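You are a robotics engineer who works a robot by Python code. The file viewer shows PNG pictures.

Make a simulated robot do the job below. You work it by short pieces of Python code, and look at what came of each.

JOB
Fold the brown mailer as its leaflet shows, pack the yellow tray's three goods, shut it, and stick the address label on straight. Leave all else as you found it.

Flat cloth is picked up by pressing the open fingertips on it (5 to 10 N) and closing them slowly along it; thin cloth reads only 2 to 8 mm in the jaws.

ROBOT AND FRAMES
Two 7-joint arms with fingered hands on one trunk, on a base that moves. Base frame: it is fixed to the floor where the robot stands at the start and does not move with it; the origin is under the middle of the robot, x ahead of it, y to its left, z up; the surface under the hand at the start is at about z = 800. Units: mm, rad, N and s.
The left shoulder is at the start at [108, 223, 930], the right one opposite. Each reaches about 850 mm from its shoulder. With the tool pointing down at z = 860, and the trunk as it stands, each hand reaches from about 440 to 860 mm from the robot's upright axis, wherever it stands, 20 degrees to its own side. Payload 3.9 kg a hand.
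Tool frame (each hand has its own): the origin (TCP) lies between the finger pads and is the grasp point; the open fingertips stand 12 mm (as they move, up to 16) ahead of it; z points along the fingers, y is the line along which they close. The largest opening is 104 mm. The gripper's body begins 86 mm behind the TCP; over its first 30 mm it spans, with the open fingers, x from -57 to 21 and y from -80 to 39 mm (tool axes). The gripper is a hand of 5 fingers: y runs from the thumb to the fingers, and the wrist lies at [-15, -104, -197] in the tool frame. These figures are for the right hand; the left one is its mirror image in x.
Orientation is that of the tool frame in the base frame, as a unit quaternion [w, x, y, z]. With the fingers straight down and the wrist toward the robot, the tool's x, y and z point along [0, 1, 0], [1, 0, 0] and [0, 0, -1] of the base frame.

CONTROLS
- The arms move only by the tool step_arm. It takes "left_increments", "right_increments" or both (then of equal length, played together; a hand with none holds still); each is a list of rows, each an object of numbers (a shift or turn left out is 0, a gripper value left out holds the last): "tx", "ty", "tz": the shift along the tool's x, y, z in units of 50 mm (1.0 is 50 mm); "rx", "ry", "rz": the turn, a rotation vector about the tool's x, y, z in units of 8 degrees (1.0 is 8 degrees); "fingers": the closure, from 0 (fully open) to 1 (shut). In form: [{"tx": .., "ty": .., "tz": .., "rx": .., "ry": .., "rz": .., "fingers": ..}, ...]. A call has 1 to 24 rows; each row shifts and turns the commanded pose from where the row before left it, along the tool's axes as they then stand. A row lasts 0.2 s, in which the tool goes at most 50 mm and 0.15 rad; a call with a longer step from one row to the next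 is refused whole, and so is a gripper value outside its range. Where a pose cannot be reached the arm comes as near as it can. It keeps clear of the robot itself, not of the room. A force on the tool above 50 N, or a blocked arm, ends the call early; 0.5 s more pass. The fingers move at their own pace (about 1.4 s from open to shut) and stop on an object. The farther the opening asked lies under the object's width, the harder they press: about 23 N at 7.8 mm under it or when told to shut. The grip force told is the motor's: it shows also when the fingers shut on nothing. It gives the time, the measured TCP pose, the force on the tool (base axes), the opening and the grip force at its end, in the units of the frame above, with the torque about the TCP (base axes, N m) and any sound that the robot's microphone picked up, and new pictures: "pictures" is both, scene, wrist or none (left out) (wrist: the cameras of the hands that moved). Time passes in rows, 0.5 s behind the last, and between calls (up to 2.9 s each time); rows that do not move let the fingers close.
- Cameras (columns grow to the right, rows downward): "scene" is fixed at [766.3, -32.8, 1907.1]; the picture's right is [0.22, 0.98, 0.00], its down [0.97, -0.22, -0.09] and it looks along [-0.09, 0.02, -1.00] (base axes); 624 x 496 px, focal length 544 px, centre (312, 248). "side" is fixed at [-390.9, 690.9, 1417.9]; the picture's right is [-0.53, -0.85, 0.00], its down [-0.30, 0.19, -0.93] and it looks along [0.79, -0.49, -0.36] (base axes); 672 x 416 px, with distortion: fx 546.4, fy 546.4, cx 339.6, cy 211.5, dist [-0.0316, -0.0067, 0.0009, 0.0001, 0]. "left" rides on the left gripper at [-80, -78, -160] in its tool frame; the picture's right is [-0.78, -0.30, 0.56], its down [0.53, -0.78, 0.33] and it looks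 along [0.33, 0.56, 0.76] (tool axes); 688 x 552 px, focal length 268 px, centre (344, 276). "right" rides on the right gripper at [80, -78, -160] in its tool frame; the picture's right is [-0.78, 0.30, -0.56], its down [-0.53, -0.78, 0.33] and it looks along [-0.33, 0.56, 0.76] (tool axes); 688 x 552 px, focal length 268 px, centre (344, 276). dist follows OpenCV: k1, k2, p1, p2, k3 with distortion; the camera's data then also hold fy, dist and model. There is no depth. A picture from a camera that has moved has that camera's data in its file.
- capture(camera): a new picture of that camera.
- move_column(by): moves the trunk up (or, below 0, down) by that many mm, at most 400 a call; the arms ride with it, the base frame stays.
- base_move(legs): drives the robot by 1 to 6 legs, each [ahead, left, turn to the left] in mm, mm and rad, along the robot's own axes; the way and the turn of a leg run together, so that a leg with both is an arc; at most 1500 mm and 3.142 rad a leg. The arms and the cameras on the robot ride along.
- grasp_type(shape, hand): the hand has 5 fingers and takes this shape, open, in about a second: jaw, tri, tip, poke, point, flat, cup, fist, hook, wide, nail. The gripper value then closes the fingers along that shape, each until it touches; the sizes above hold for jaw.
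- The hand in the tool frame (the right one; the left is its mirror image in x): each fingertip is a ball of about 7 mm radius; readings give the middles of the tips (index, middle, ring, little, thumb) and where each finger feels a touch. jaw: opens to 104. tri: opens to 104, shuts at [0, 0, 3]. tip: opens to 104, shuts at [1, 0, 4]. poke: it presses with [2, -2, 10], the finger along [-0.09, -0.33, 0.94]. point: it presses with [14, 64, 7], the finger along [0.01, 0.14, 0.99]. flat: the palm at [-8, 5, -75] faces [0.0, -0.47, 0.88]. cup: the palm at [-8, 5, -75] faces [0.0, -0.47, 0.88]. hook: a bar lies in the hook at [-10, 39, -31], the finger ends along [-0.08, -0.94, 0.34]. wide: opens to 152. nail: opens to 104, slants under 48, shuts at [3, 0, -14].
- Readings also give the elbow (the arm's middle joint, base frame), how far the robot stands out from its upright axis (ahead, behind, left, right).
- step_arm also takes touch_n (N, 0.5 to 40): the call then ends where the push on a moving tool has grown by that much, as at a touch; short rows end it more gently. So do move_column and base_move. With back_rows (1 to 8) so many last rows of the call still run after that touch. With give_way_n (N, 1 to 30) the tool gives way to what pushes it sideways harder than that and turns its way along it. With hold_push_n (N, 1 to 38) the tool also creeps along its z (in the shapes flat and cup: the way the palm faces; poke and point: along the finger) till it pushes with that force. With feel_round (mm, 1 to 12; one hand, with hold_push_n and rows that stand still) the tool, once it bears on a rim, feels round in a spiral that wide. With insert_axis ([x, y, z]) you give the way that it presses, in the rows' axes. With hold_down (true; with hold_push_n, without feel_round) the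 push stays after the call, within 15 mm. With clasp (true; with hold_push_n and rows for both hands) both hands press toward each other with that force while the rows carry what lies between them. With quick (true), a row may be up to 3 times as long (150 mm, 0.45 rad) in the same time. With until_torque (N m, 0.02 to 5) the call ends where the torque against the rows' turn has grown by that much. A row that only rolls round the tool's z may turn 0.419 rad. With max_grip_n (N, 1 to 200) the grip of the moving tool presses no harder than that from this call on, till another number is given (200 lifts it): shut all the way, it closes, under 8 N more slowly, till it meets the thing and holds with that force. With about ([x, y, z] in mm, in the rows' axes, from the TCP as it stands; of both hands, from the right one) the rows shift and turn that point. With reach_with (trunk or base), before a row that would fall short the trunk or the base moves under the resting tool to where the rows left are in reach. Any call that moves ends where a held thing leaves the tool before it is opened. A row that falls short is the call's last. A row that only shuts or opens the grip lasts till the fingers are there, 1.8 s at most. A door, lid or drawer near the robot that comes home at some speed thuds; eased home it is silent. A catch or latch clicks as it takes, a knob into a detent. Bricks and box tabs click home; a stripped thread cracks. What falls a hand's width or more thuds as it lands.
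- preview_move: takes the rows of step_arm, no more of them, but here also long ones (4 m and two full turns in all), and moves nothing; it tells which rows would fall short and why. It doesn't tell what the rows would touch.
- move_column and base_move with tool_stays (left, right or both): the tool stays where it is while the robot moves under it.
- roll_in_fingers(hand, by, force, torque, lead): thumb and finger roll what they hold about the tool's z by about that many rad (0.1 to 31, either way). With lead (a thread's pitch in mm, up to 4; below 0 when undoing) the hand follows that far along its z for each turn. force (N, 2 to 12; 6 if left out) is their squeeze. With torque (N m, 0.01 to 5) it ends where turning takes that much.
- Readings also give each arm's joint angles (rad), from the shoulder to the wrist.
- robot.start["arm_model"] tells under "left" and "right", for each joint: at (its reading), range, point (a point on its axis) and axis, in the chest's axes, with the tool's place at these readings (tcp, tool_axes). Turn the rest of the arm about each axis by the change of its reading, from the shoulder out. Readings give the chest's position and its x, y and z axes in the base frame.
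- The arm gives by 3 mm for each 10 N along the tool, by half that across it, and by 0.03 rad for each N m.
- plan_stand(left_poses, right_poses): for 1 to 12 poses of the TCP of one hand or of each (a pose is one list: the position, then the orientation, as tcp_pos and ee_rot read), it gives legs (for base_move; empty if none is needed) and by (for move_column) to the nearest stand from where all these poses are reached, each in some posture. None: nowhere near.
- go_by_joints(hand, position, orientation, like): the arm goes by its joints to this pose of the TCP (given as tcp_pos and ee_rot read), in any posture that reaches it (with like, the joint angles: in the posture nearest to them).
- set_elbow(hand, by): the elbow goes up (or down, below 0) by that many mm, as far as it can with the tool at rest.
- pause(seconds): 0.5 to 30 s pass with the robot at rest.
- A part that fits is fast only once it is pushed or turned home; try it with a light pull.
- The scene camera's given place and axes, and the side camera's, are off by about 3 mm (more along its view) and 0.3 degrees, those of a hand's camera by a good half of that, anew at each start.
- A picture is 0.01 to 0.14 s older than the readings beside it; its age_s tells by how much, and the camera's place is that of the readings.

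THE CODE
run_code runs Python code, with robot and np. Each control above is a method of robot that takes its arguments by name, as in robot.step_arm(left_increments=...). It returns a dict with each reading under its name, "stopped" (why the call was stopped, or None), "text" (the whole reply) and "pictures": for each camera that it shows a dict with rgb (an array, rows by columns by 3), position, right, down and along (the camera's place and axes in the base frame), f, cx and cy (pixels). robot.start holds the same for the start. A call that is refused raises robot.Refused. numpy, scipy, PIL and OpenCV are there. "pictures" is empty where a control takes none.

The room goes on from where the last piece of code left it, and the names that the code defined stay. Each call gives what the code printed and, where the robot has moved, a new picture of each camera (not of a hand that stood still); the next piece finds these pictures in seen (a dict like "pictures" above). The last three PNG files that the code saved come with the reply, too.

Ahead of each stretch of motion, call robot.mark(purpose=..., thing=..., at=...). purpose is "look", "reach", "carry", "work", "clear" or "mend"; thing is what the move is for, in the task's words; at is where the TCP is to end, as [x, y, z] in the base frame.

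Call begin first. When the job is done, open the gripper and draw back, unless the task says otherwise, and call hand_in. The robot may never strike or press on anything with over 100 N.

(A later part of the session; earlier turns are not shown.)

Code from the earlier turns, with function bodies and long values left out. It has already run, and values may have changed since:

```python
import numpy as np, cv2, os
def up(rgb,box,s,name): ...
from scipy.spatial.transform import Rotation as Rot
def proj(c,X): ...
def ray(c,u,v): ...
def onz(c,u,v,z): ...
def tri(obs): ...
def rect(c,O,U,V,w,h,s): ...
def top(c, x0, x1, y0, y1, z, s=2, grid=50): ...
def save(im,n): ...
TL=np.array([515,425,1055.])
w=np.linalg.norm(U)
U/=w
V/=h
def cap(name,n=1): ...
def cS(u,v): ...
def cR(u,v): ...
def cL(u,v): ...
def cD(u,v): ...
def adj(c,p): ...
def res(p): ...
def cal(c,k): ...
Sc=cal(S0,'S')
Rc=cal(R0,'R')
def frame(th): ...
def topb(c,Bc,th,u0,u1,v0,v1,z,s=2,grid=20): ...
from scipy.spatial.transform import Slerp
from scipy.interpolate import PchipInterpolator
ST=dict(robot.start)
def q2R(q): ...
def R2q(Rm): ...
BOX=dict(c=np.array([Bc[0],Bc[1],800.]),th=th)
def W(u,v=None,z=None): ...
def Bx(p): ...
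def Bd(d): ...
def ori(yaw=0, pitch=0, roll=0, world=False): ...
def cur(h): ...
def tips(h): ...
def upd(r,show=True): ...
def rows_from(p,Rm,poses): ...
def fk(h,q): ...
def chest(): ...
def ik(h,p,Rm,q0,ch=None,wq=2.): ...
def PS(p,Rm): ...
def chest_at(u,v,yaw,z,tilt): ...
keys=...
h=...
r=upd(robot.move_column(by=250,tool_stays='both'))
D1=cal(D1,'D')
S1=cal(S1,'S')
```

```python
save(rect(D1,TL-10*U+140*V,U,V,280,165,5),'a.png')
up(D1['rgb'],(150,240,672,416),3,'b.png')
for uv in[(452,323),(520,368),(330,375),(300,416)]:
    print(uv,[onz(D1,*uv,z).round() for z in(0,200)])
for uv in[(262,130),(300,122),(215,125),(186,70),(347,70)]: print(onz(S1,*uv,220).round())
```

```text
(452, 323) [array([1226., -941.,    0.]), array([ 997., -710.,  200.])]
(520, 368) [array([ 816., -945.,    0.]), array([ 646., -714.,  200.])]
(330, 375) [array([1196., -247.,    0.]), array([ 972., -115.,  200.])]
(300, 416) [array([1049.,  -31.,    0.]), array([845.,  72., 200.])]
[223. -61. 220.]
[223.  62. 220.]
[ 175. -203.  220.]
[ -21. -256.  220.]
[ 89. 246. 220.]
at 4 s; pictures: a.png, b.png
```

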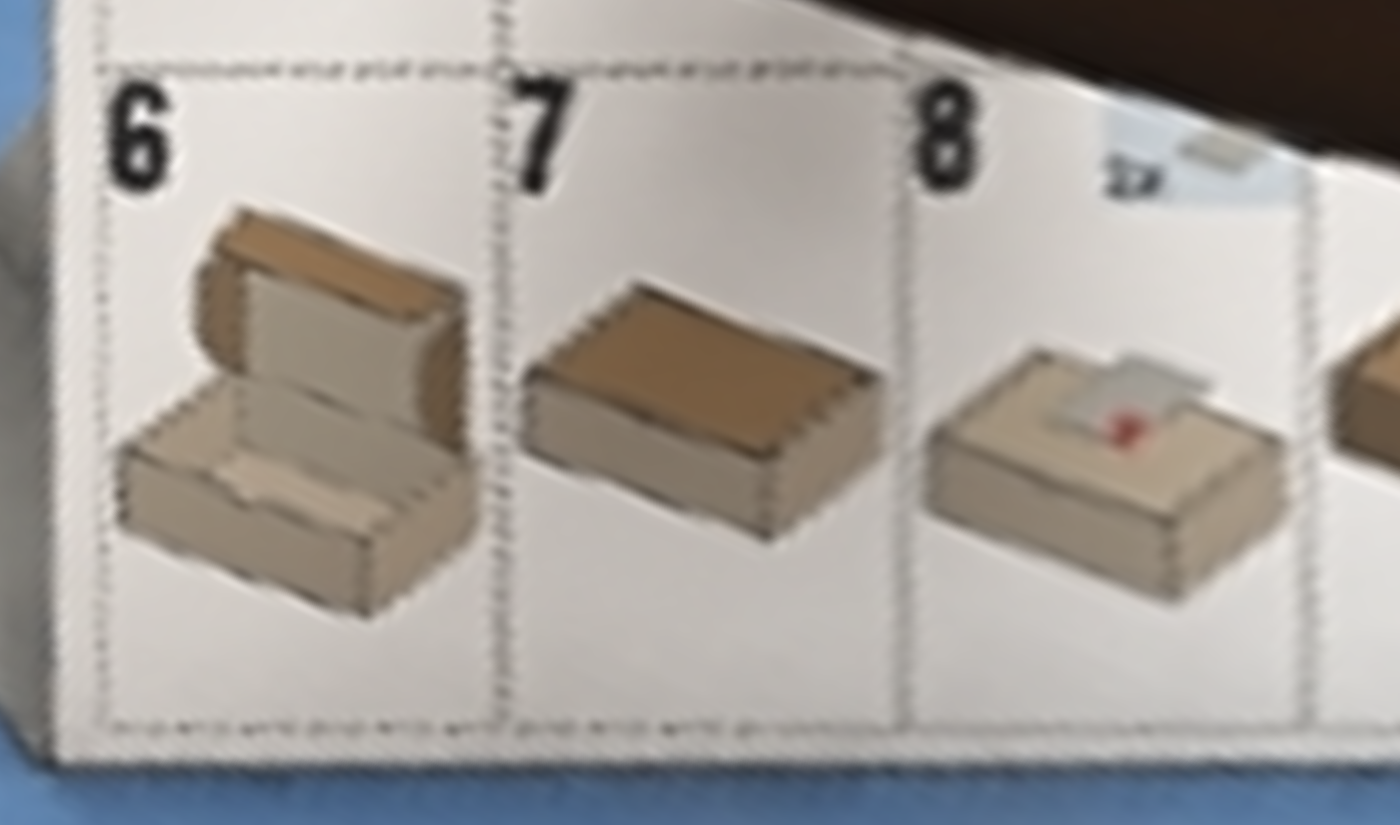

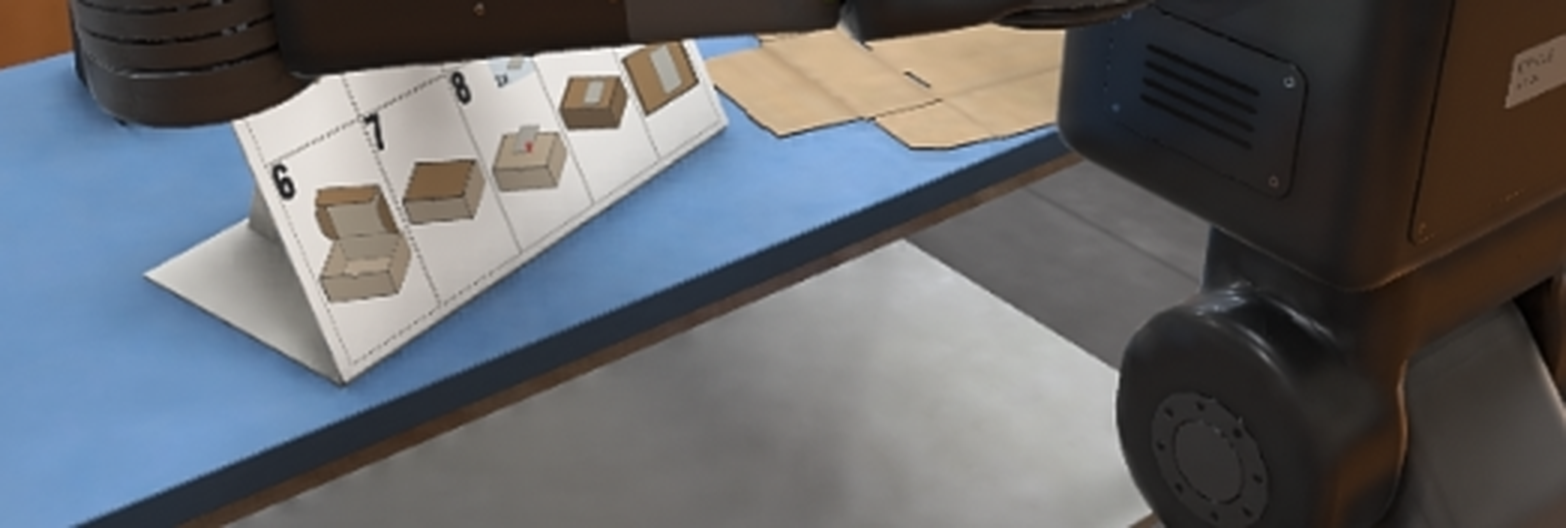

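```python
def chest_for(x,y,hd):
    Rz=Rot.from_euler('z',hd).as_matrix(); cp,cR=chest(); x0,y0,h0=ST['robot x, y, heading']; R0_=Rot.from_euler('z',h0).as_matrix()
    return np.array([x,y,0])+Rz@R0_.T@(cp-[x0,y0,0]),Rz@R0_.T@cR
ch=chest_for(115,-290,BOX['th'])
qR=np.array([1.06,0.71,-1.66,1.93,np.pi-0.86,-0.67,0.17]); qL=np.array(ST['left_joint angles'])
keys=[('right',W(-95,-85,15),ori(15,25)),('right',W(-95,-85,15),ori(40,25)),('right',W(110,-170,12),ori(70,10)),('right',W(110,-170,12),ori(0,0)),('right',W(0,-250,12),ori(90,10)),('right',W(0,-100,160),ori(90,10)),('right',W(230,-150,15),ori(60,10)),('right',W(230,-150,15),ori(90,10)),('right',W(60,-150,170),ori(90,30)),('left',W(0,40,12),ori(-70)),('left',W(0,250,12),ori(-90,10)),('left',W(0,100,160),ori(-90,10))]
for h,p,Rm in keys:
    q,e,pts=ik(h,p,Rm,qR if h=='right' else qL,ch,wq=.5)
    print('  ',h,round(e,1),q.round(2),Bx(pts[1]).round(),Bx(pts[3]).round())
```

```text
right 0.0 [ 0.4   0.75 -1.44  2.26 -0.59 -1.23  1.4 ] [-403. -235.  407.] [-306. -445.  173.]
   right 0.0 [-0.22  0.59 -0.53  2.23  0.3  -0.61  0.08] [-403. -235.  407.] [-450. -410.  133.]
   right 0.0 [ 1.09  0.73 -1.45  1.27  2.04 -0.71 -1.11] [-403. -235.  407.] [-176. -439.  287.]
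   right 0.0 [ 1.1   0.68 -1.52  1.65  0.54 -1.07  1.24] [-403. -235.  407.] [-165. -424.  282.]
   right 0.0 [ 0.98  1.   -1.39  1.47  2.18 -0.97 -1.52] [-403. -235.  407.] [-242. -501.  301.]
   right 0.0 [ 1.34  0.85 -1.46  1.8   1.97 -0.91 -0.85] [-403. -235.  407.] [-179. -469.  352.]
   right 0.0 [ 1.2   0.33 -1.44  0.55  2.2  -0.81 -1.27] [-403. -235.  407.] [-109. -322.  289.]
   right 35.9 [ 1.25  0.13 -1.35  0.13  2.2  -1.23 -1.83] [-403. -235.  407.] [ -93. -258.  301.]
   right 0.0 [ 1.07  0.85 -1.13  1.43  2.36 -1.1  -1.37] [-403. -235.  407.] [-199. -469.  300.]
   left 0.0 [ 1.09  0.67 -1.55  1.75  1.23 -0.72 -0.15] [-403.  211.  407.] [-166.  400.  280.]
   left 0.0 [ 0.62  0.93 -0.8   1.42  1.89 -1.24 -1.46] [-403.  211.  407.] [-273.  464.  243.]
   left 0.0 [ 0.98  0.82 -0.96  1.8   1.78 -1.18 -0.82] [-403.  211.  407.] [-204.  440.  281.]
at 4 s; pictures: none, as the robot has not moved
```

```python
robot.mark(purpose='reach',thing='brown mailer',at=[530,-558,1024])
r=upd(robot.base_move(legs=[[117,-285,-0.098]]))
print(r['robot x, y, heading'],r['chest position'],r['stands out'])
```

```text
t 6.8 stopped: None
  l tcpB [ 14.8 234.5 197. ] F [-0.2  1.3 -0.5] w 103.6 gf 0.0 idx [ 73.1 229.4 193.5] th [-44.9 234.4 195.8]
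  r tcpB [  22.6 -231.1  224.8] F [ 0.1 -0.3 -0.3] w 103.7 gf 0.0 idx [  80.6 -224.9  221.8] th [ -36.4 -231.1  222.7]
[103.2, -283.4, -0.1] [79.9, -282.4, 1207.7] [527.0, 353.0, 577.0, 568.0]
at 7 s; pictures: scene, right, left, side
```

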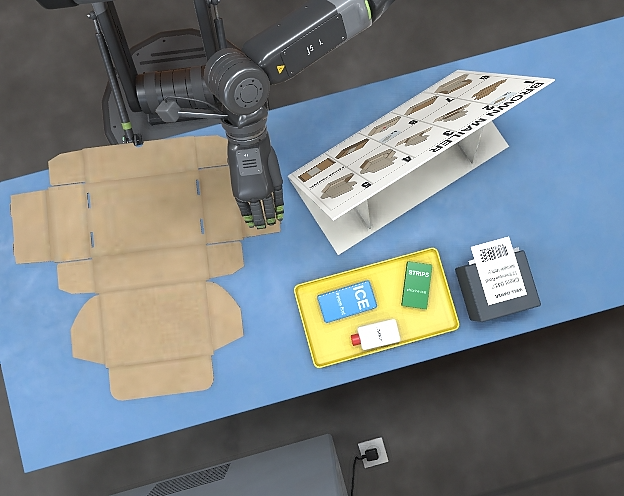

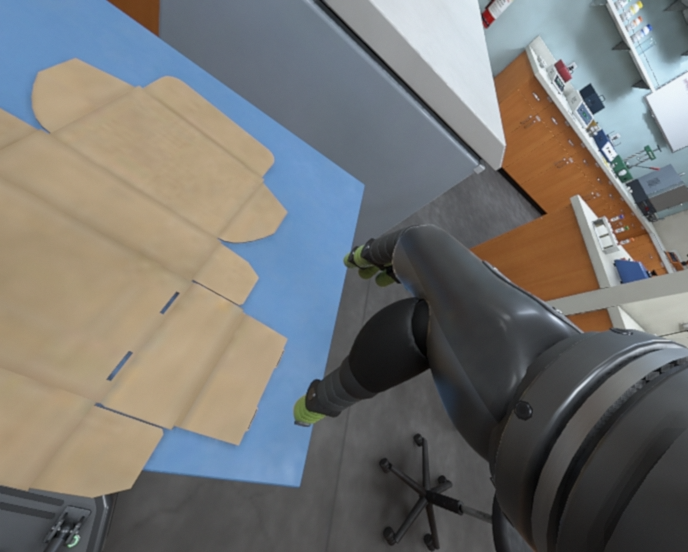

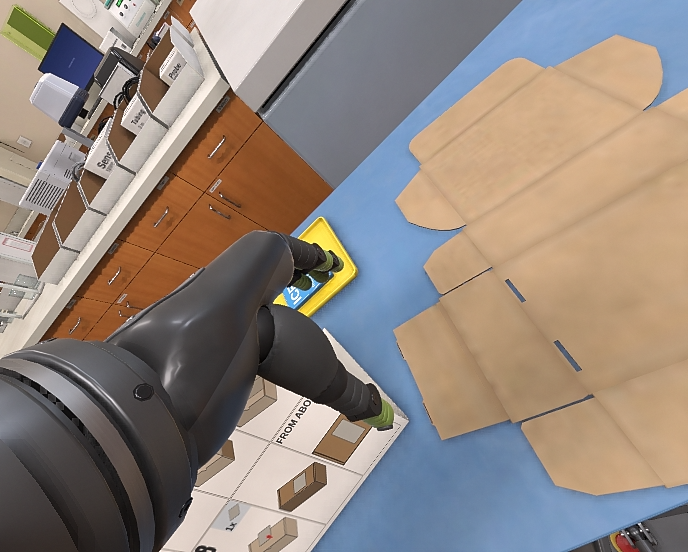

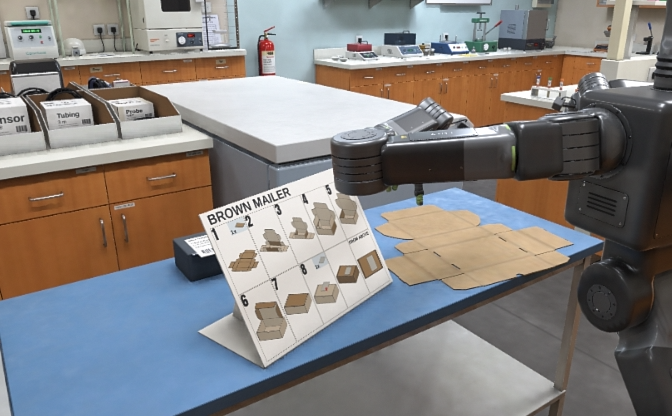

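```python
D2,_=cap('side',5);R2,_=cap('right',4);L2,_=cap('left',4);S2,_=cap('scene',4)
save(rect(cal(D2,'D'),TL-10*U-10*V,U,V,445,315,3),'a.png')
# ---- blank model (blank frame, mid-plane z=0.8)
def rotab(p0,ax,deg):
    Rm=Rot.from_rotvec(np.array(ax,float)*np.radians(deg)).as_matrix(); p0=np.array(p0,float); T=np.eye(4);T[:3,:3]=Rm;T[:3,3]=p0-Rm@p0; return T
ZM=0.9
def model(a):
    g=lambda k:a.get(k,0.); T={}; Pn={}
    T['base']=np.eye(4); Pn['base']=[(-76.5,-118),(76.5,-118),(76.5,118),(-76.5,118)]
    T['F']=rotab((-76.5,0,ZM),(0,1,0),g('F')); Pn['F']=[(-76.5,-115.5),(-149.5,-115.5),(-149.5,-11),(-140,0),(-149.5,11),(-149.5,115.5),(-76.5,115.5)]
    T['B']=rotab((76.5,0,ZM),(0,-1,0),g('B')); Pn['B']=[(76.5,-115.5),(150,-115.5),(150,115.5),(76.5,115.5)]
    T['lid']=T['B']@rotab((150,0,ZM),(0,-1,0),g('lid')); Pn['lid']=[(150,-106.5),(299.5,-106.5),(299.5,106.5),(150,106.5)]
    T['tuck']=T['lid']@rotab((299.5,0,ZM),(0,-1,0),g('tuck')); Pn['tuck']=[(299.5,-102.5),(346,-102),(360,-96),(366.5,-82),(366.5,82),(360,96),(346,102),(299.5,102.5)]
    for n,s in(('L',1),('R',-1)):
        T['eF'+n]=T['F']@rotab((0,s*115.5,ZM),(s,0,0),g('eF'+n)); Pn['eF'+n]=[(-79.5,s*115.5),(-79.5,s*183),(-84,s*187.5),(-131.6,s*187.5),(-144.6,s*162.5),(-147.5,s*115.5)]
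        T['eB'+n]=T['B']@rotab((0,s*115.5,ZM),(s,0,0),g('eB'+n)); Pn['eB'+n]=[(79.5,s*115.5),(79.5,s*183),(84,s*187.5),(131.6,s*187.5),(144.6,s*162.5),(147.5,s*115.5)]
        T['w'+n]=T['lid']@rotab((0,s*106,ZM),(s,0,0),g('w'+n)); Pn['w'+n]=[(152,s*106),(156,s*122),(167,s*138),(188,s*155),(215,s*170.5),(270,s*170.5),(292,s*106)]
        T['o'+n]=rotab((0,s*118,ZM),(s,0,0),g('o'+n)); Pn['o'+n]=[(-77.5,s*118),(-77.5,s*192),(77.5,s*192),(77.5,s*118)]
        T['s'+n]=T['o'+n]@rotab((0,s*192,ZM),(s,0,0),a.get('s'+n,g('i'+n)/2)); Pn['s'+n]=[(-74,s*192),(-74,s*198.5),(74,s*198.5),(74,s*192)]
        T['i'+n]=T['s'+n]@rotab((0,s*198.5,ZM),(s,0,0),g('i'+n)-a.get('s'+n,g('i'+n)/2)); Pn['i'+n]=[(-74,s*198.5),(-70.7,s*269.3),(70.7,s*269.3),(74,s*198.5)]
        for k,m in(('a',1),('b',-1)):
            T['slot'+n+k]=np.eye(4); Pn['slot'+n+k]=[(m*25,s*109),(m*56,s*109),(m*56,s*114),(m*25,s*114)]
    out={k:(np.array([(u,v,ZM,1) for u,v in Pn[k]])@T[k].T)[:,:3] for k in Pn}
    return out,T
def Wm(Pb,box=None):
    box=box or BOX; eu,ev=frame(box['th']); return box['c']+np.asarray(Pb)@np.array([eu,ev,[0,0,1]])
def overlay(c,a,s=2,crop=None,only=None,box=None,pts=None):
    im=cv2.resize(c['rgb'],None,fx=s,fy=s,interpolation=cv2.INTER_CUBIC); ov=im.copy()
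    for k,Pb in model(a)[0].items():
        if only is not None and k not in only: continue
        Q=np.vstack([np.linspace(Pb[i],Pb[(i+1)%len(Pb)],6) for i in range(len(Pb))]); Xw=Wm(Q,box)
        if ((Xw-c['position'])@c['along']).min()<10: continue
        p=proj(c,Xw)*s-.5; cv2.polylines(ov,[np.round(p*16).astype(np.int32)],True,(255,0,0),1,cv2.LINE_AA,4)
    if pts is not None:
        for X in pts: p=proj(c,X)*s-.5; cv2.circle(ov,(int(round(p[0])),int(round(p[1]))),3,(255,0,255),-1)
    im=cv2.addWeighted(im,.3,ov,.7,0)
    if crop: im=im[int(crop[1]*s):int(crop[3]*s),int(crop[0]*s):int(crop[2]*s)]
    return im
save(overlay(R2,{},3,(0,40,400,520)),'b.png'); save(overlay(L2,{},3,(370,20,688,520)),'c.png')
```

```text
at 7 s; pictures: a.png, b.png, c.png
```

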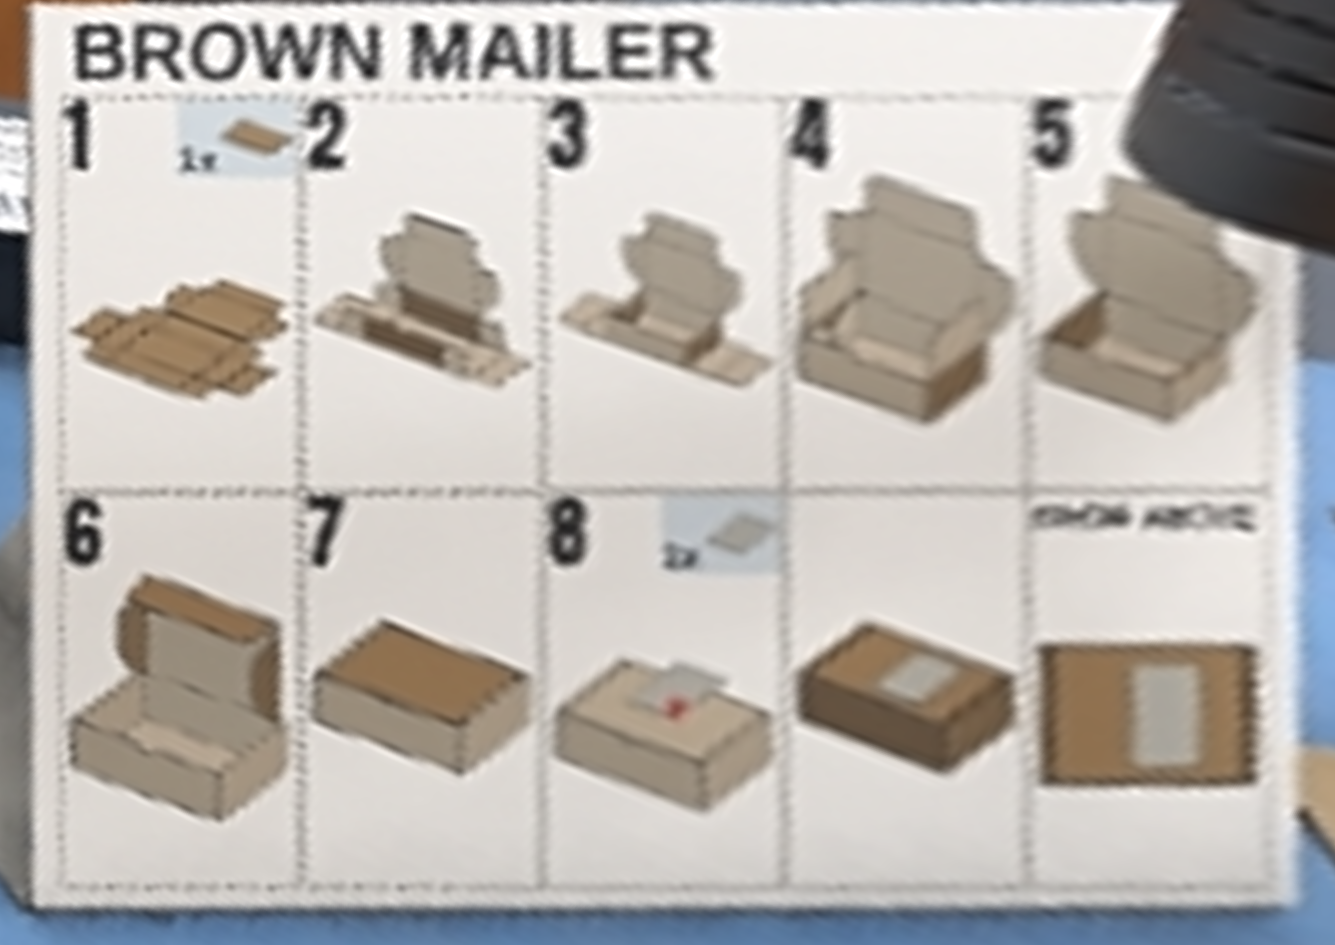

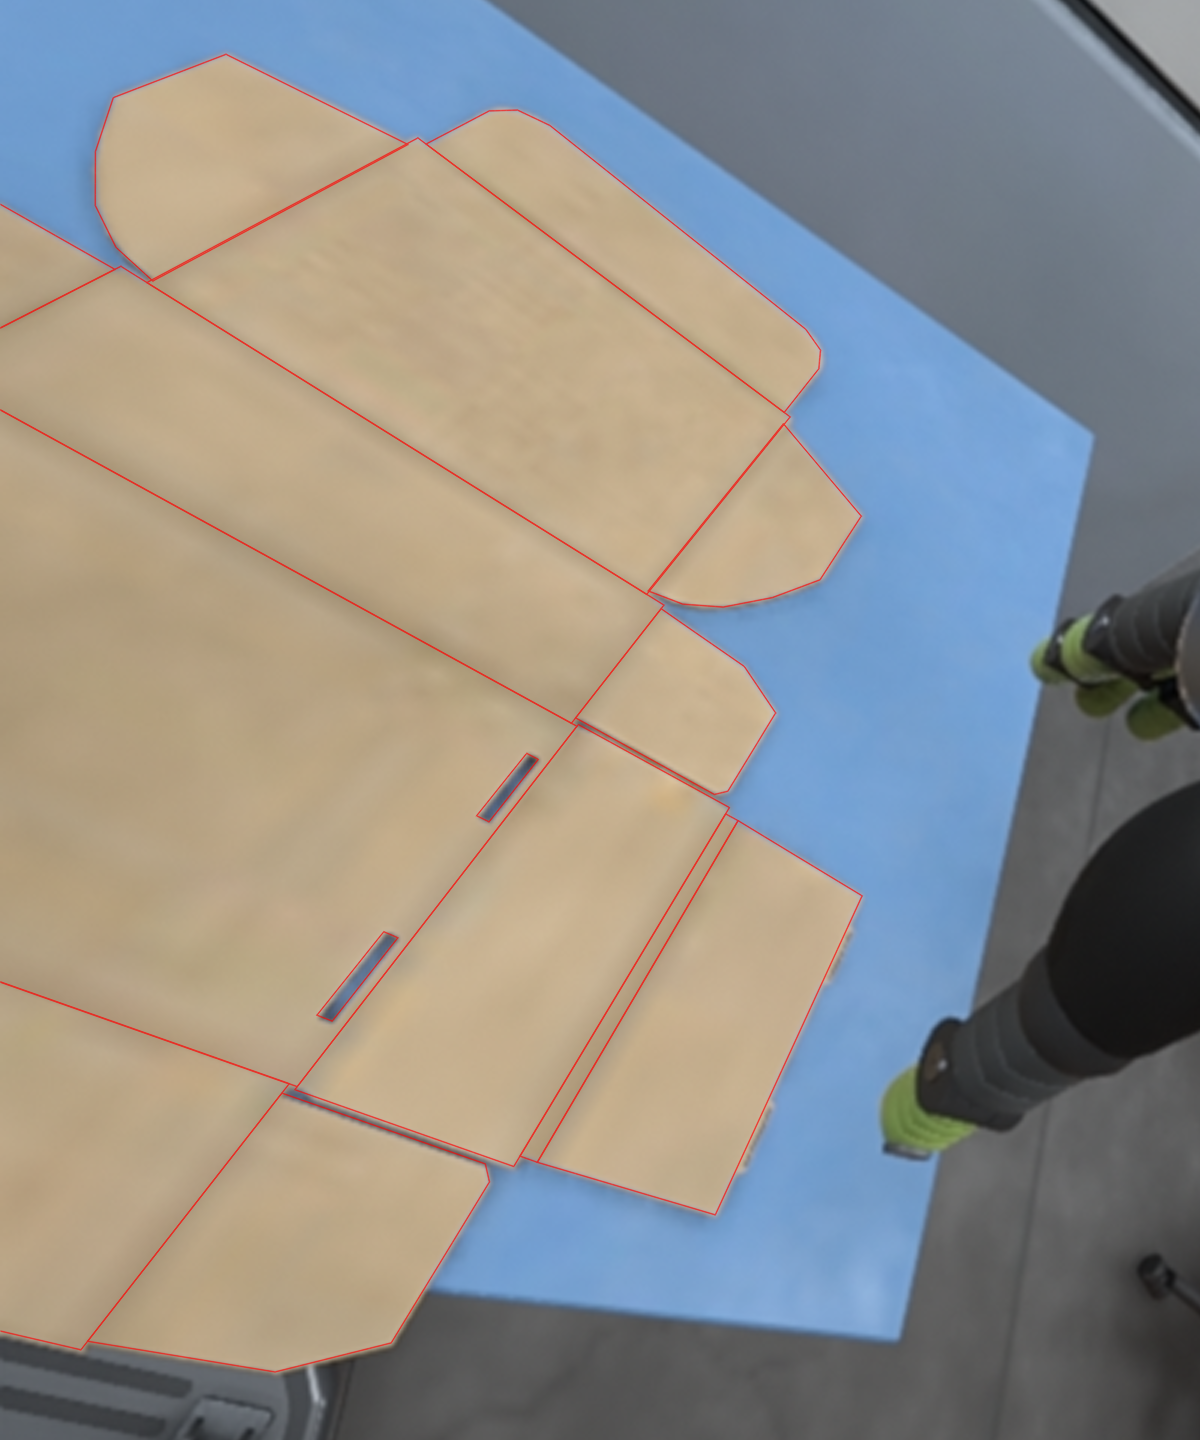

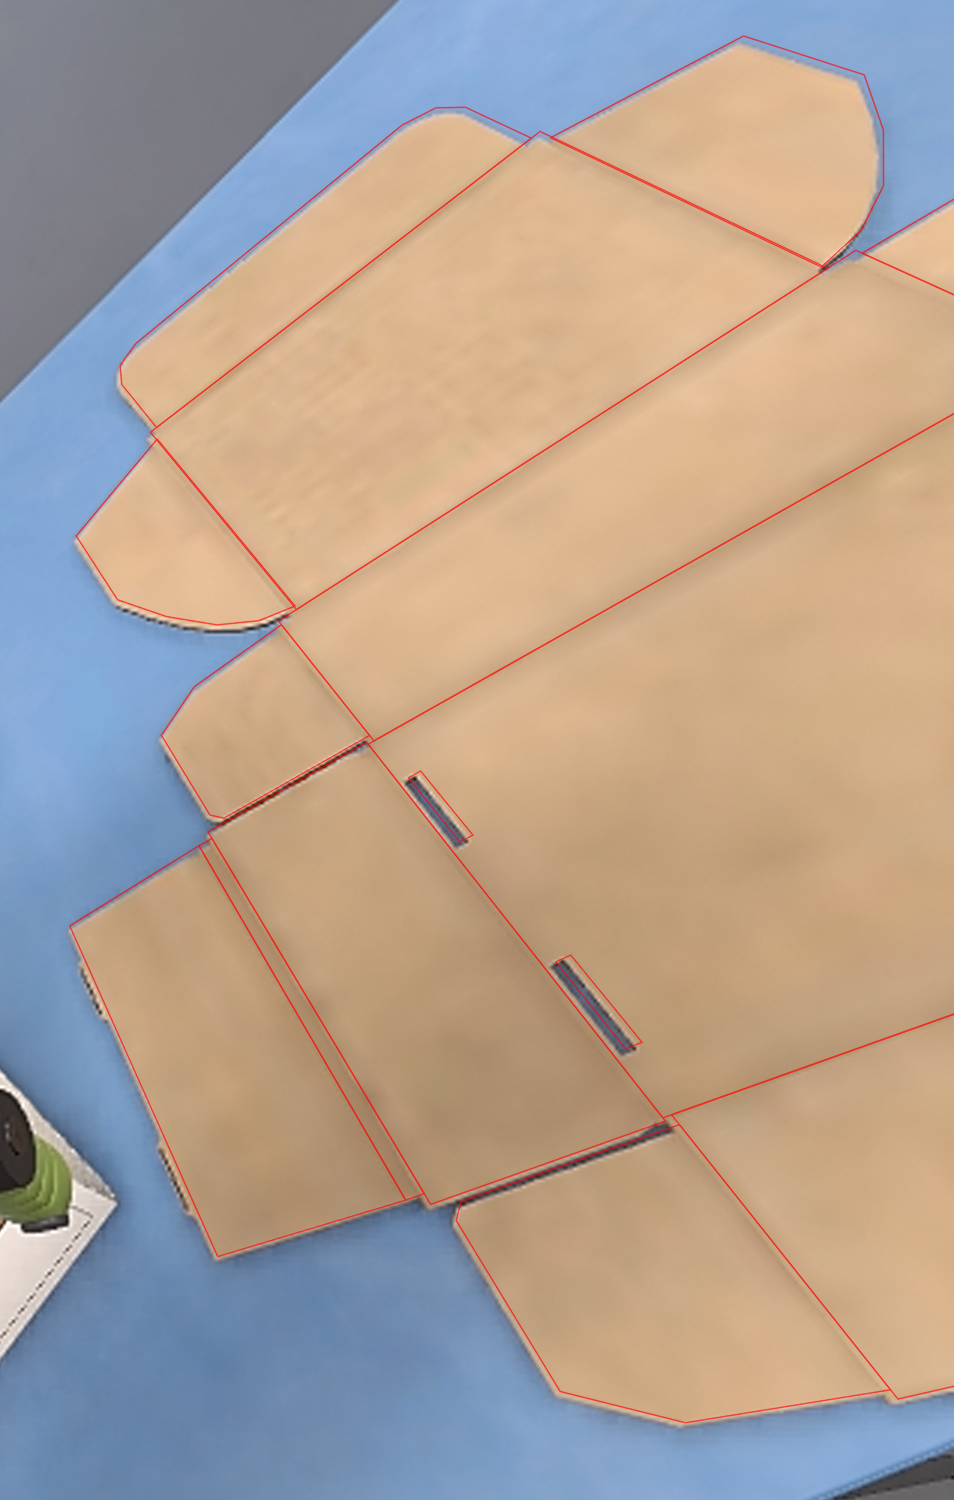

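```python
robot.mark(purpose='reach',thing='brown mailer front wall',at=[float(x) for x in W(-150,-130,130)])
r=upd(robot.grasp_type(shape='nail',hand='right'))
print(r['right_fingertips'],r['right_grip_width'])
Rn,_=cap('right',3)
up(Rn['rgb'],(260,190,560,460),4,'a.png')
```

```text
t 7.8 stopped: None
  l tcpB [ 14.  234.7 196.4] F [0.6 0.4 0.6] w 103.6 gf 0.0 idx [ 72.3 229.6 192.9] th [-45.7 234.6 195.2]
  r tcpB [  20.9 -230.7  224.5] F [ 0.1 -0.2 -0.1] w 98.0 gf 0.0 idx [  78.3 -230.4  222.6] th [ -38.1 -230.8  222.3]
[[0.3, 57.4, 1.8], [-9.0, -3.6, -46.2], [-25.1, -7.2, -52.9], [-36.7, -8.9, -54.8], [0.0, -59.0, 2.3]] 98.0
at 8 s; pictures: scene, right, side, a.png
```

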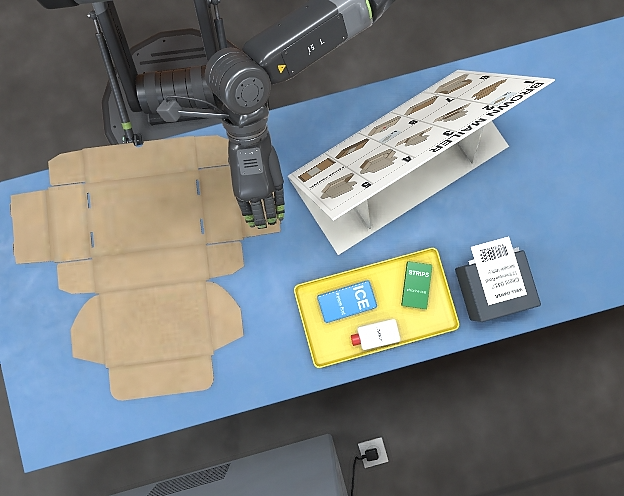

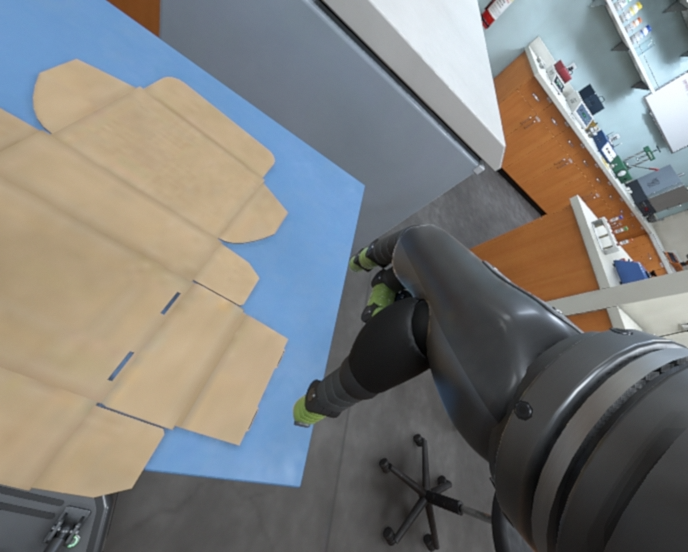

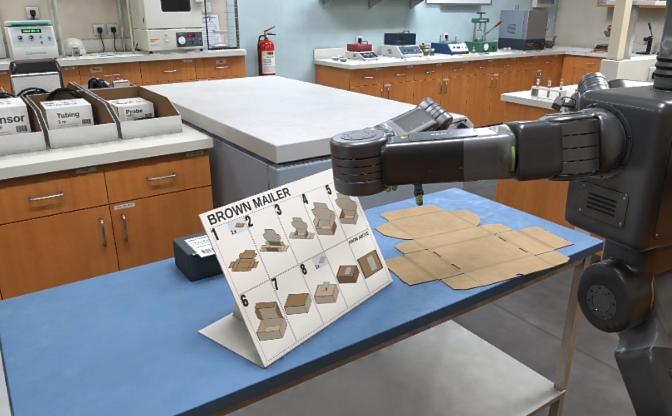

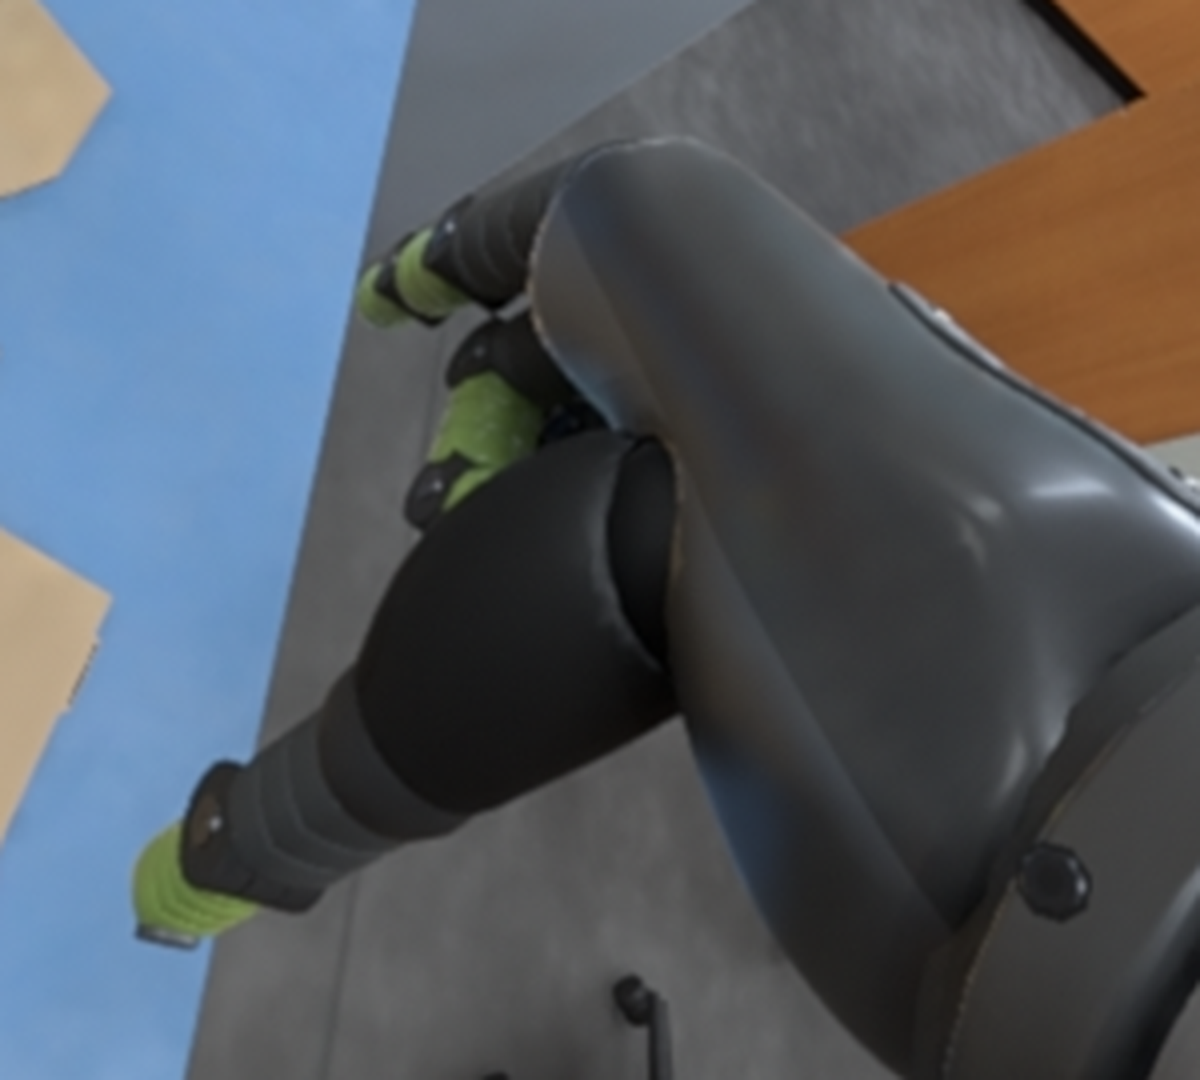

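```python
def profile(c,h,x=0,s=5,yr=(-110,110),zr=(-130,30)):
    p,Rm=cur(h); O=p+Rm@np.array([x,yr[0],zr[0]]); im=rect(c,O,Rm[:,1],Rm[:,2],yr[1]-yr[0],zr[1]-zr[0],s).copy()
    ov=im.copy()
    for y in range(int(np.ceil(yr[0]/10)*10),yr[1],10):
        q=int((y-yr[0])*s); cv2.line(ov,(q,0),(q,im.shape[0]),(255,0,0),1); cv2.putText(ov,str(y),(q-12,12),0,0.4,(255,255,255),1); cv2.putText(im,str(y),(q-12,12),0,0.4,(255,255,255),1)
    for z in range(int(np.ceil(zr[0]/10)*10),zr[1],10):
        q=int((z-zr[0])*s); cv2.line(ov,(0,q),(im.shape[1],q),(255,0,0),1); cv2.putText(ov,str(z),(2,q+4),0,0.4,(255,255,255),1); cv2.putText(im,str(z),(2,q+4),0,0.4,(255,255,255),1)
    im=cv2.addWeighted(im,.75,ov,.25,0)
    for t in np.array(ST[h+'_fingertips'])[[0,4]]: cv2.circle(im,(int((t[1]-yr[0])*s),int((t[2]-zr[0])*s)),7*s,(255,255,0),1)
    return im
save(profile(Rn,'right'),'a.png')
Ln,_=cap('left',3); save(profile(Ln,'left'),'b.png')
```

```text
at 10 s; pictures: a.png, b.png
```

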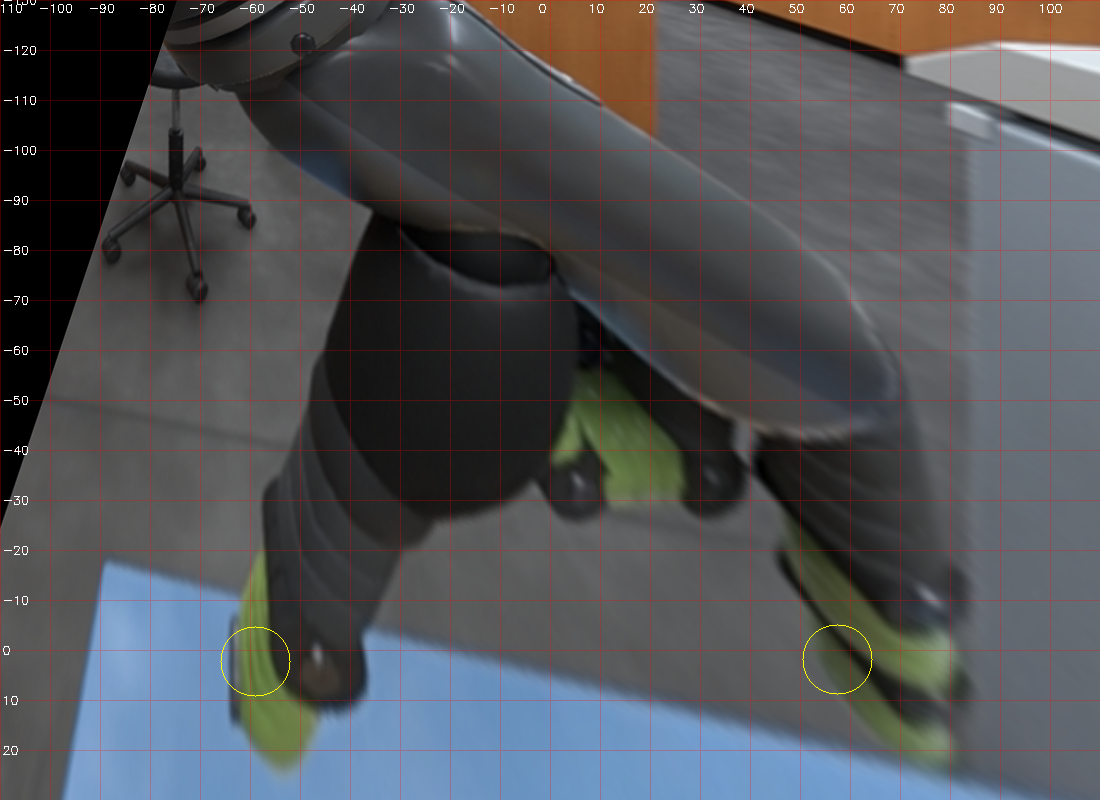

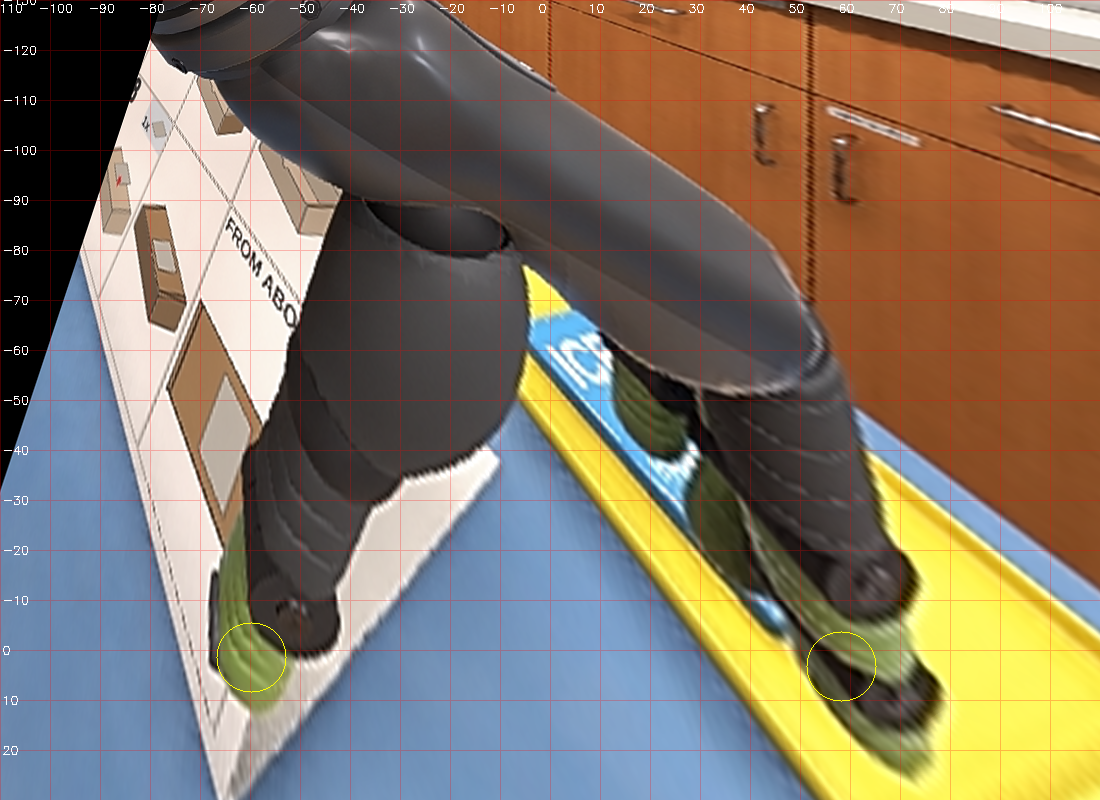

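```python
e1=Bx(onz(R2,432/3,40+1290/3,800));e2=Bx(onz(R2,899/3,40+1340/3,800));e3=Bx(onz(R2,1094/3,40+434/3,800))
print(e1,e2,e3); sl=(e2[0]-e1[0])/(e2[1]-e1[1]); print(sl,[round(e1[0]+sl*(v-e1[1]),1) for v in(-110,-100,-80,0)])
Rpre=(W(-185,-130,110),ori(20,35))
q0=np.array(ST['right_joint angles'])
q1,e,pts=ik('right',*Rpre,np.array([0.4,0.75,-1.3,2.2,-0.3,-1.0,1.0]),wq=.5); print(q0,q1.round(2),e,Bx(pts[3]).round())
cp,cR=chest()
for t in np.linspace(0,1,9):
    p,Rm,pts=fk('right',q0+(q1-q0)*t); p=cR@p+cp;Rm=cR@Rm
    print(Bx(p).round(),Bx(p+Rm@[80,-78,-160]).round(),Bx(cR@pts[5]+cp).round())
for yw,pt in((20,35),(35,35),(20,20),(45,30)):
  for P_ in((-185,-130,110),(-118,-90,8),(-30,-90,75)):
    q,e,pts=ik('right',W(P_),ori(yw,pt),q1,wq=.5); print(yw,pt,P_,q.round(2),round(e,1),Bx(pts[3]).round())
```

```text
[-116.47913394 -189.97029793    0.        ] [ -90.00319773 -367.65731774    0.        ] [ 479.09774852 -284.00254866    0.        ]
-0.14900320934982145 [np.float64(-128.4), np.float64(-129.9), np.float64(-132.9), np.float64(-144.8)]
[ 1.511  1.065 -1.426  2.168 -2.138  1.367 -2.004] [ 0.06  1.08 -1.42  2.51 -1.19 -1.11  1.61] 24.530587593023554 [-402. -510.  235.]
[  21. -232.  225.] [ -57. -152.  385.] [ -83. -247.  422.]
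[ -26. -138.  179.] [ -54. -145.  372.] [ -97. -241.  364.]
[-75. -66. 174.] [ -47. -165.  340.] [-121. -236.  312.]
[-107.  -26.  190.] [ -54. -195.  273.] [-153. -231.  267.]
[-118.  -17.  204.] [ -97. -210.  187.] [-191. -227.  231.]
[-120.  -31.  198.] [-178. -199.  117.] [-234. -223.  203.]
[-126.  -57.  171.] [-270. -165.   95.] [-279. -220.  185.]
[-146.  -90.  133.] [-337. -128.  121.] [-326. -217.  177.]
[-182. -129.   92.] [-361. -110.  166.] [-370. -214.  177.]
20 35 (-185, -130, 110) [ 0.06  1.08 -1.42  2.51 -1.19 -1.11  1.61] 24.5 [-402. -510.  235.]
20 35 (-118, -90, 8) [ 0.21  0.84 -1.38  2.2  -0.96 -1.    1.57] 0.0 [-363. -460.  178.]
20 35 (-30, -90, 75) [ 0.51  0.84 -1.31  2.24 -0.54 -0.99  1.4 ] 0.0 [-298. -461.  204.]
35 35 (-185, -130, 110) [ 0.19  1.3  -1.38  2.51 -1.17 -0.73  1.79] 17.5 [-391. -541.  303.]
35 35 (-118, -90, 8) [ 0.32  0.97 -1.4   2.18 -0.98 -0.68  1.66] 0.0 [-350. -489.  215.]
35 35 (-30, -90, 75) [ 0.66  0.98 -1.41  2.19 -0.51 -0.63  1.47] 0.0 [-290. -491.  249.]
20 20 (-185, -130, 110) [ 0.18  1.06 -1.39  2.51 -0.83 -1.08  1.48] 57.8 [-381. -506.  232.]
20 20 (-118, -90, 8) [ 0.38  0.82 -1.39  2.29 -0.45 -1.13  1.31] 0.0 [-326. -457.  186.]
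20 20 (-30, -90, 75) [ 0.68  0.81 -1.3   2.27 -0.05 -1.14  1.19] 0.0 [-260. -453.  220.]
45 30 (-185, -130, 110) [ 0.33  1.39 -1.35  2.51 -0.93 -0.44  1.7 ] 16.6 [-384. -549.  335.]
45 30 (-118, -90, 8) [ 0.5   1.03 -1.49  2.18 -0.76 -0.49  1.54] 0.0 [-326. -501.  243.]
45 30 (-30, -90, 75) [ 0.95  1.02 -1.63  2.15 -0.32 -0.44  1.42] 0.0 [-262. -499.  294.]
at 10 s; pictures: none, as the robot has not moved
```

```python
Rpre=(W(-115,-150,105),ori(38,32))
q1,e,pts=ik('right',*Rpre,np.array([0.4,1.1,-1.4,2.3,-0.8,-0.7,1.6]),wq=.5); print(q1.round(2),e,Bx(pts[3]).round())
assert e<1
robot.mark(purpose='reach',thing='brown mailer front wall',at=[float(x) for x in Rpre[0]])
r=upd(robot.go_by_joints(hand='right',position=[float(x) for x in Rpre[0]],orientation=R2q(Rpre[1]),like=[float(x) for x in q1]))
print(r['right_joint angles'])
```

```text
[ 0.51  1.33 -1.36  2.46 -0.64 -0.54  1.57] 0.0011285058681667864 [-363. -544.  324.]
t 15.0 stopped: None
  l tcpB [ 13.4 235.7 197.6] F [1.  0.9 0.5] w 103.6 gf 0.0 idx [ 71.7 230.6 194.1] th [-46.4 235.7 196.4]
  r tcpB [-114.3 -149.7  103.7] F [-0.6 -0.4 -0.9] w 97.9 gf 0.1 idx [ -75.3 -118.9  132.4] th [-153.3 -180.9   70.5]
[0.442, 1.332, -1.292, 2.457, -0.623, -0.534, 1.546]
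at 15 s; pictures: scene, right, side
```

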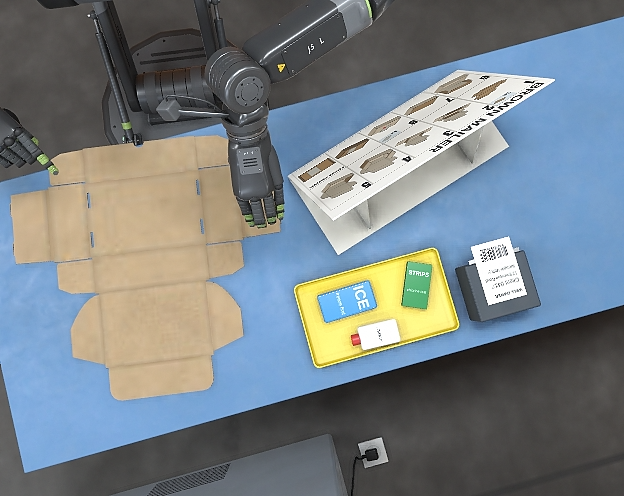

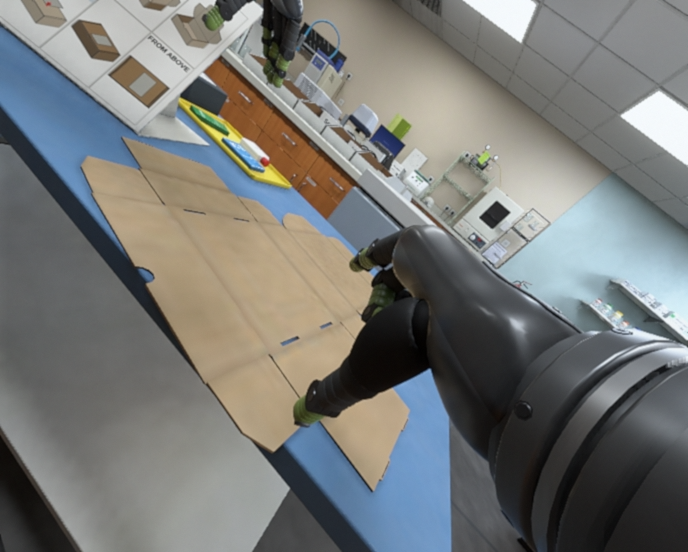

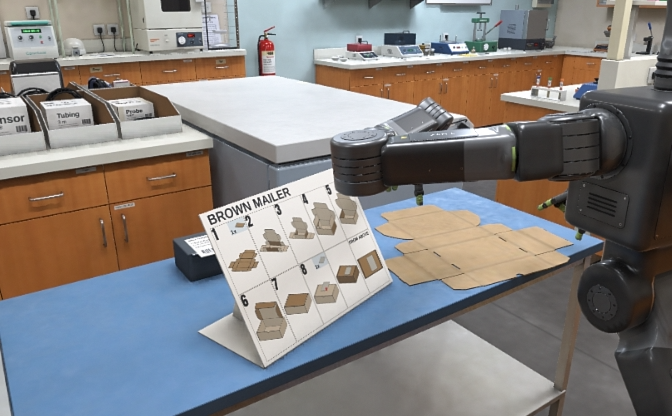

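```python
from scipy.spatial.transform import RotationSpline
FING=dict(left=0.,right=0.)
def path(h,wps,step=35,rstep=0.13,n=None,ease=True,start=None):
    """wps: (pos,R[,fingers]); smooth path through them, sampled to rows"""
    p0,R0_=start or cur(h); ps=[p0];Rs=[R0_];fs=[FING[h]]
    for w_ in wps:
        ps.append(np.array(w_[0],float)); Rs.append(Rs[-1] if w_[1] is None else w_[1]); fs.append(fs[-1] if len(w_)<3 or w_[2] is None else w_[2])
    ps=np.array(ps)
    d=[max(np.linalg.norm(ps[i+1]-ps[i])/step,Rot.from_matrix(Rs[i].T@Rs[i+1]).magnitude()/rstep,abs(fs[i+1]-fs[i])/0.15,1e-3) for i in range(len(ps)-1)]
    s=np.r_[0,np.cumsum(d)]; Pp=PchipInterpolator(s,ps) if len(s)>2 else (lambda t:ps[0]+np.outer(t/s[-1],ps[1]-ps[0])); SL=Slerp(s,Rot.from_matrix(np.array(Rs)))
    N=n or int(np.ceil(s[-1]+(1.0 if ease else 0)))
    while True:
        wgt=np.ones(N)
        if ease and N>2: wgt[0]=wgt[-1]=.5
        t=np.minimum(np.cumsum(wgt)/wgt.sum()*s[-1],s[-1])
        out=list(zip(Pp(t),SL(t).as_matrix(),np.interp(t,s,fs)))
        rows=rows_from(p0,R0_,out)
        ok=all(np.linalg.norm([r_['tx'],r_['ty'],r_['tz']])<0.99 and np.linalg.norm([r_['rx'],r_['ry'],r_['rz']])*np.radians(8)<0.149 for r_ in rows)
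        if ok or n: break
        N+=1
    if max(fs)-min(fs)<1e-6:
        for r_ in rows: r_.pop('fingers')
    return rows,fs[-1]
def plan(left=None,right=None,**pk):
    a={h:w_ for h,w_ in(('left',left),('right',right)) if w_}
    o={h:path(h,w_,**pk) for h,w_ in a.items()}
    N=max(len(v[0]) for v in o.values()); pk=dict(pk); pk['n']=N
    o={h:(v if len(v[0])==N else path(h,a[h],**pk)) for h,v in o.items()}
    return o
def pv(left=None,right=None,**pk):
    o=plan(left,right,**pk); r=robot.preview_move(**{h+'_increments':v[0][:24] for h,v in o.items()}); print(len(list(o.values())[0][0]),'rows:',r['text']); return r
def go(left=None,right=None,step=35,rstep=0.13,n=None,ease=True,still=0,**kw):
    o=plan(left,right,step=step,rstep=rstep,n=n,ease=ease)
    rows={h:v[0]+[{'tx':0.}]*still for h,v in o.items()}; N=len(list(rows.values())[0]); i=0
    while i<N:
        m=N-i if N-i<=24 else int(np.ceil((N-i)/np.ceil((N-i)/24)))
        r=upd(robot.step_arm(**{h+'_increments':v[i:i+m] for h,v in rows.items()},**kw)); i+=m
        if r['stopped']: break
    for h,v in o.items(): FING[h]=v[1]
    return r
def mark(purpose,thing,at): robot.mark(purpose=purpose,thing=thing,at=[round(float(x),1) for x in at])
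def at_tip(pB,Rm,off): return (W(pB)-Rm@np.array(off,float),Rm)
Lh=(W(8,25,28),ori(-70),0.45)
Rw=at_tip((-172,-112,22),ori(35,35),(0,-30,0))+(0.58,)
pv(left=[(W(10,90,120),ori(-40),0.3),Lh],right=[Rw])
```

```text
11 rows: every row is in reach
left fingertips at the last pose, as now bent (base frame): [[549.0, -354.0, 825.0], [566.0, -351.0, 824.0], [582.0, -348.0, 828.0], [596.0, -341.0, 847.0], [526.0, -239.0, 826.0]]
right fingertips at the last pose, as now bent (base frame): [[411.0, -378.0, 872.0], [346.0, -425.0, 877.0], [348.0, -443.0, 882.0], [349.0, -454.0, 887.0], [327.0, -426.0, 804.0]]
at 17 s; pictures: scene, side
```

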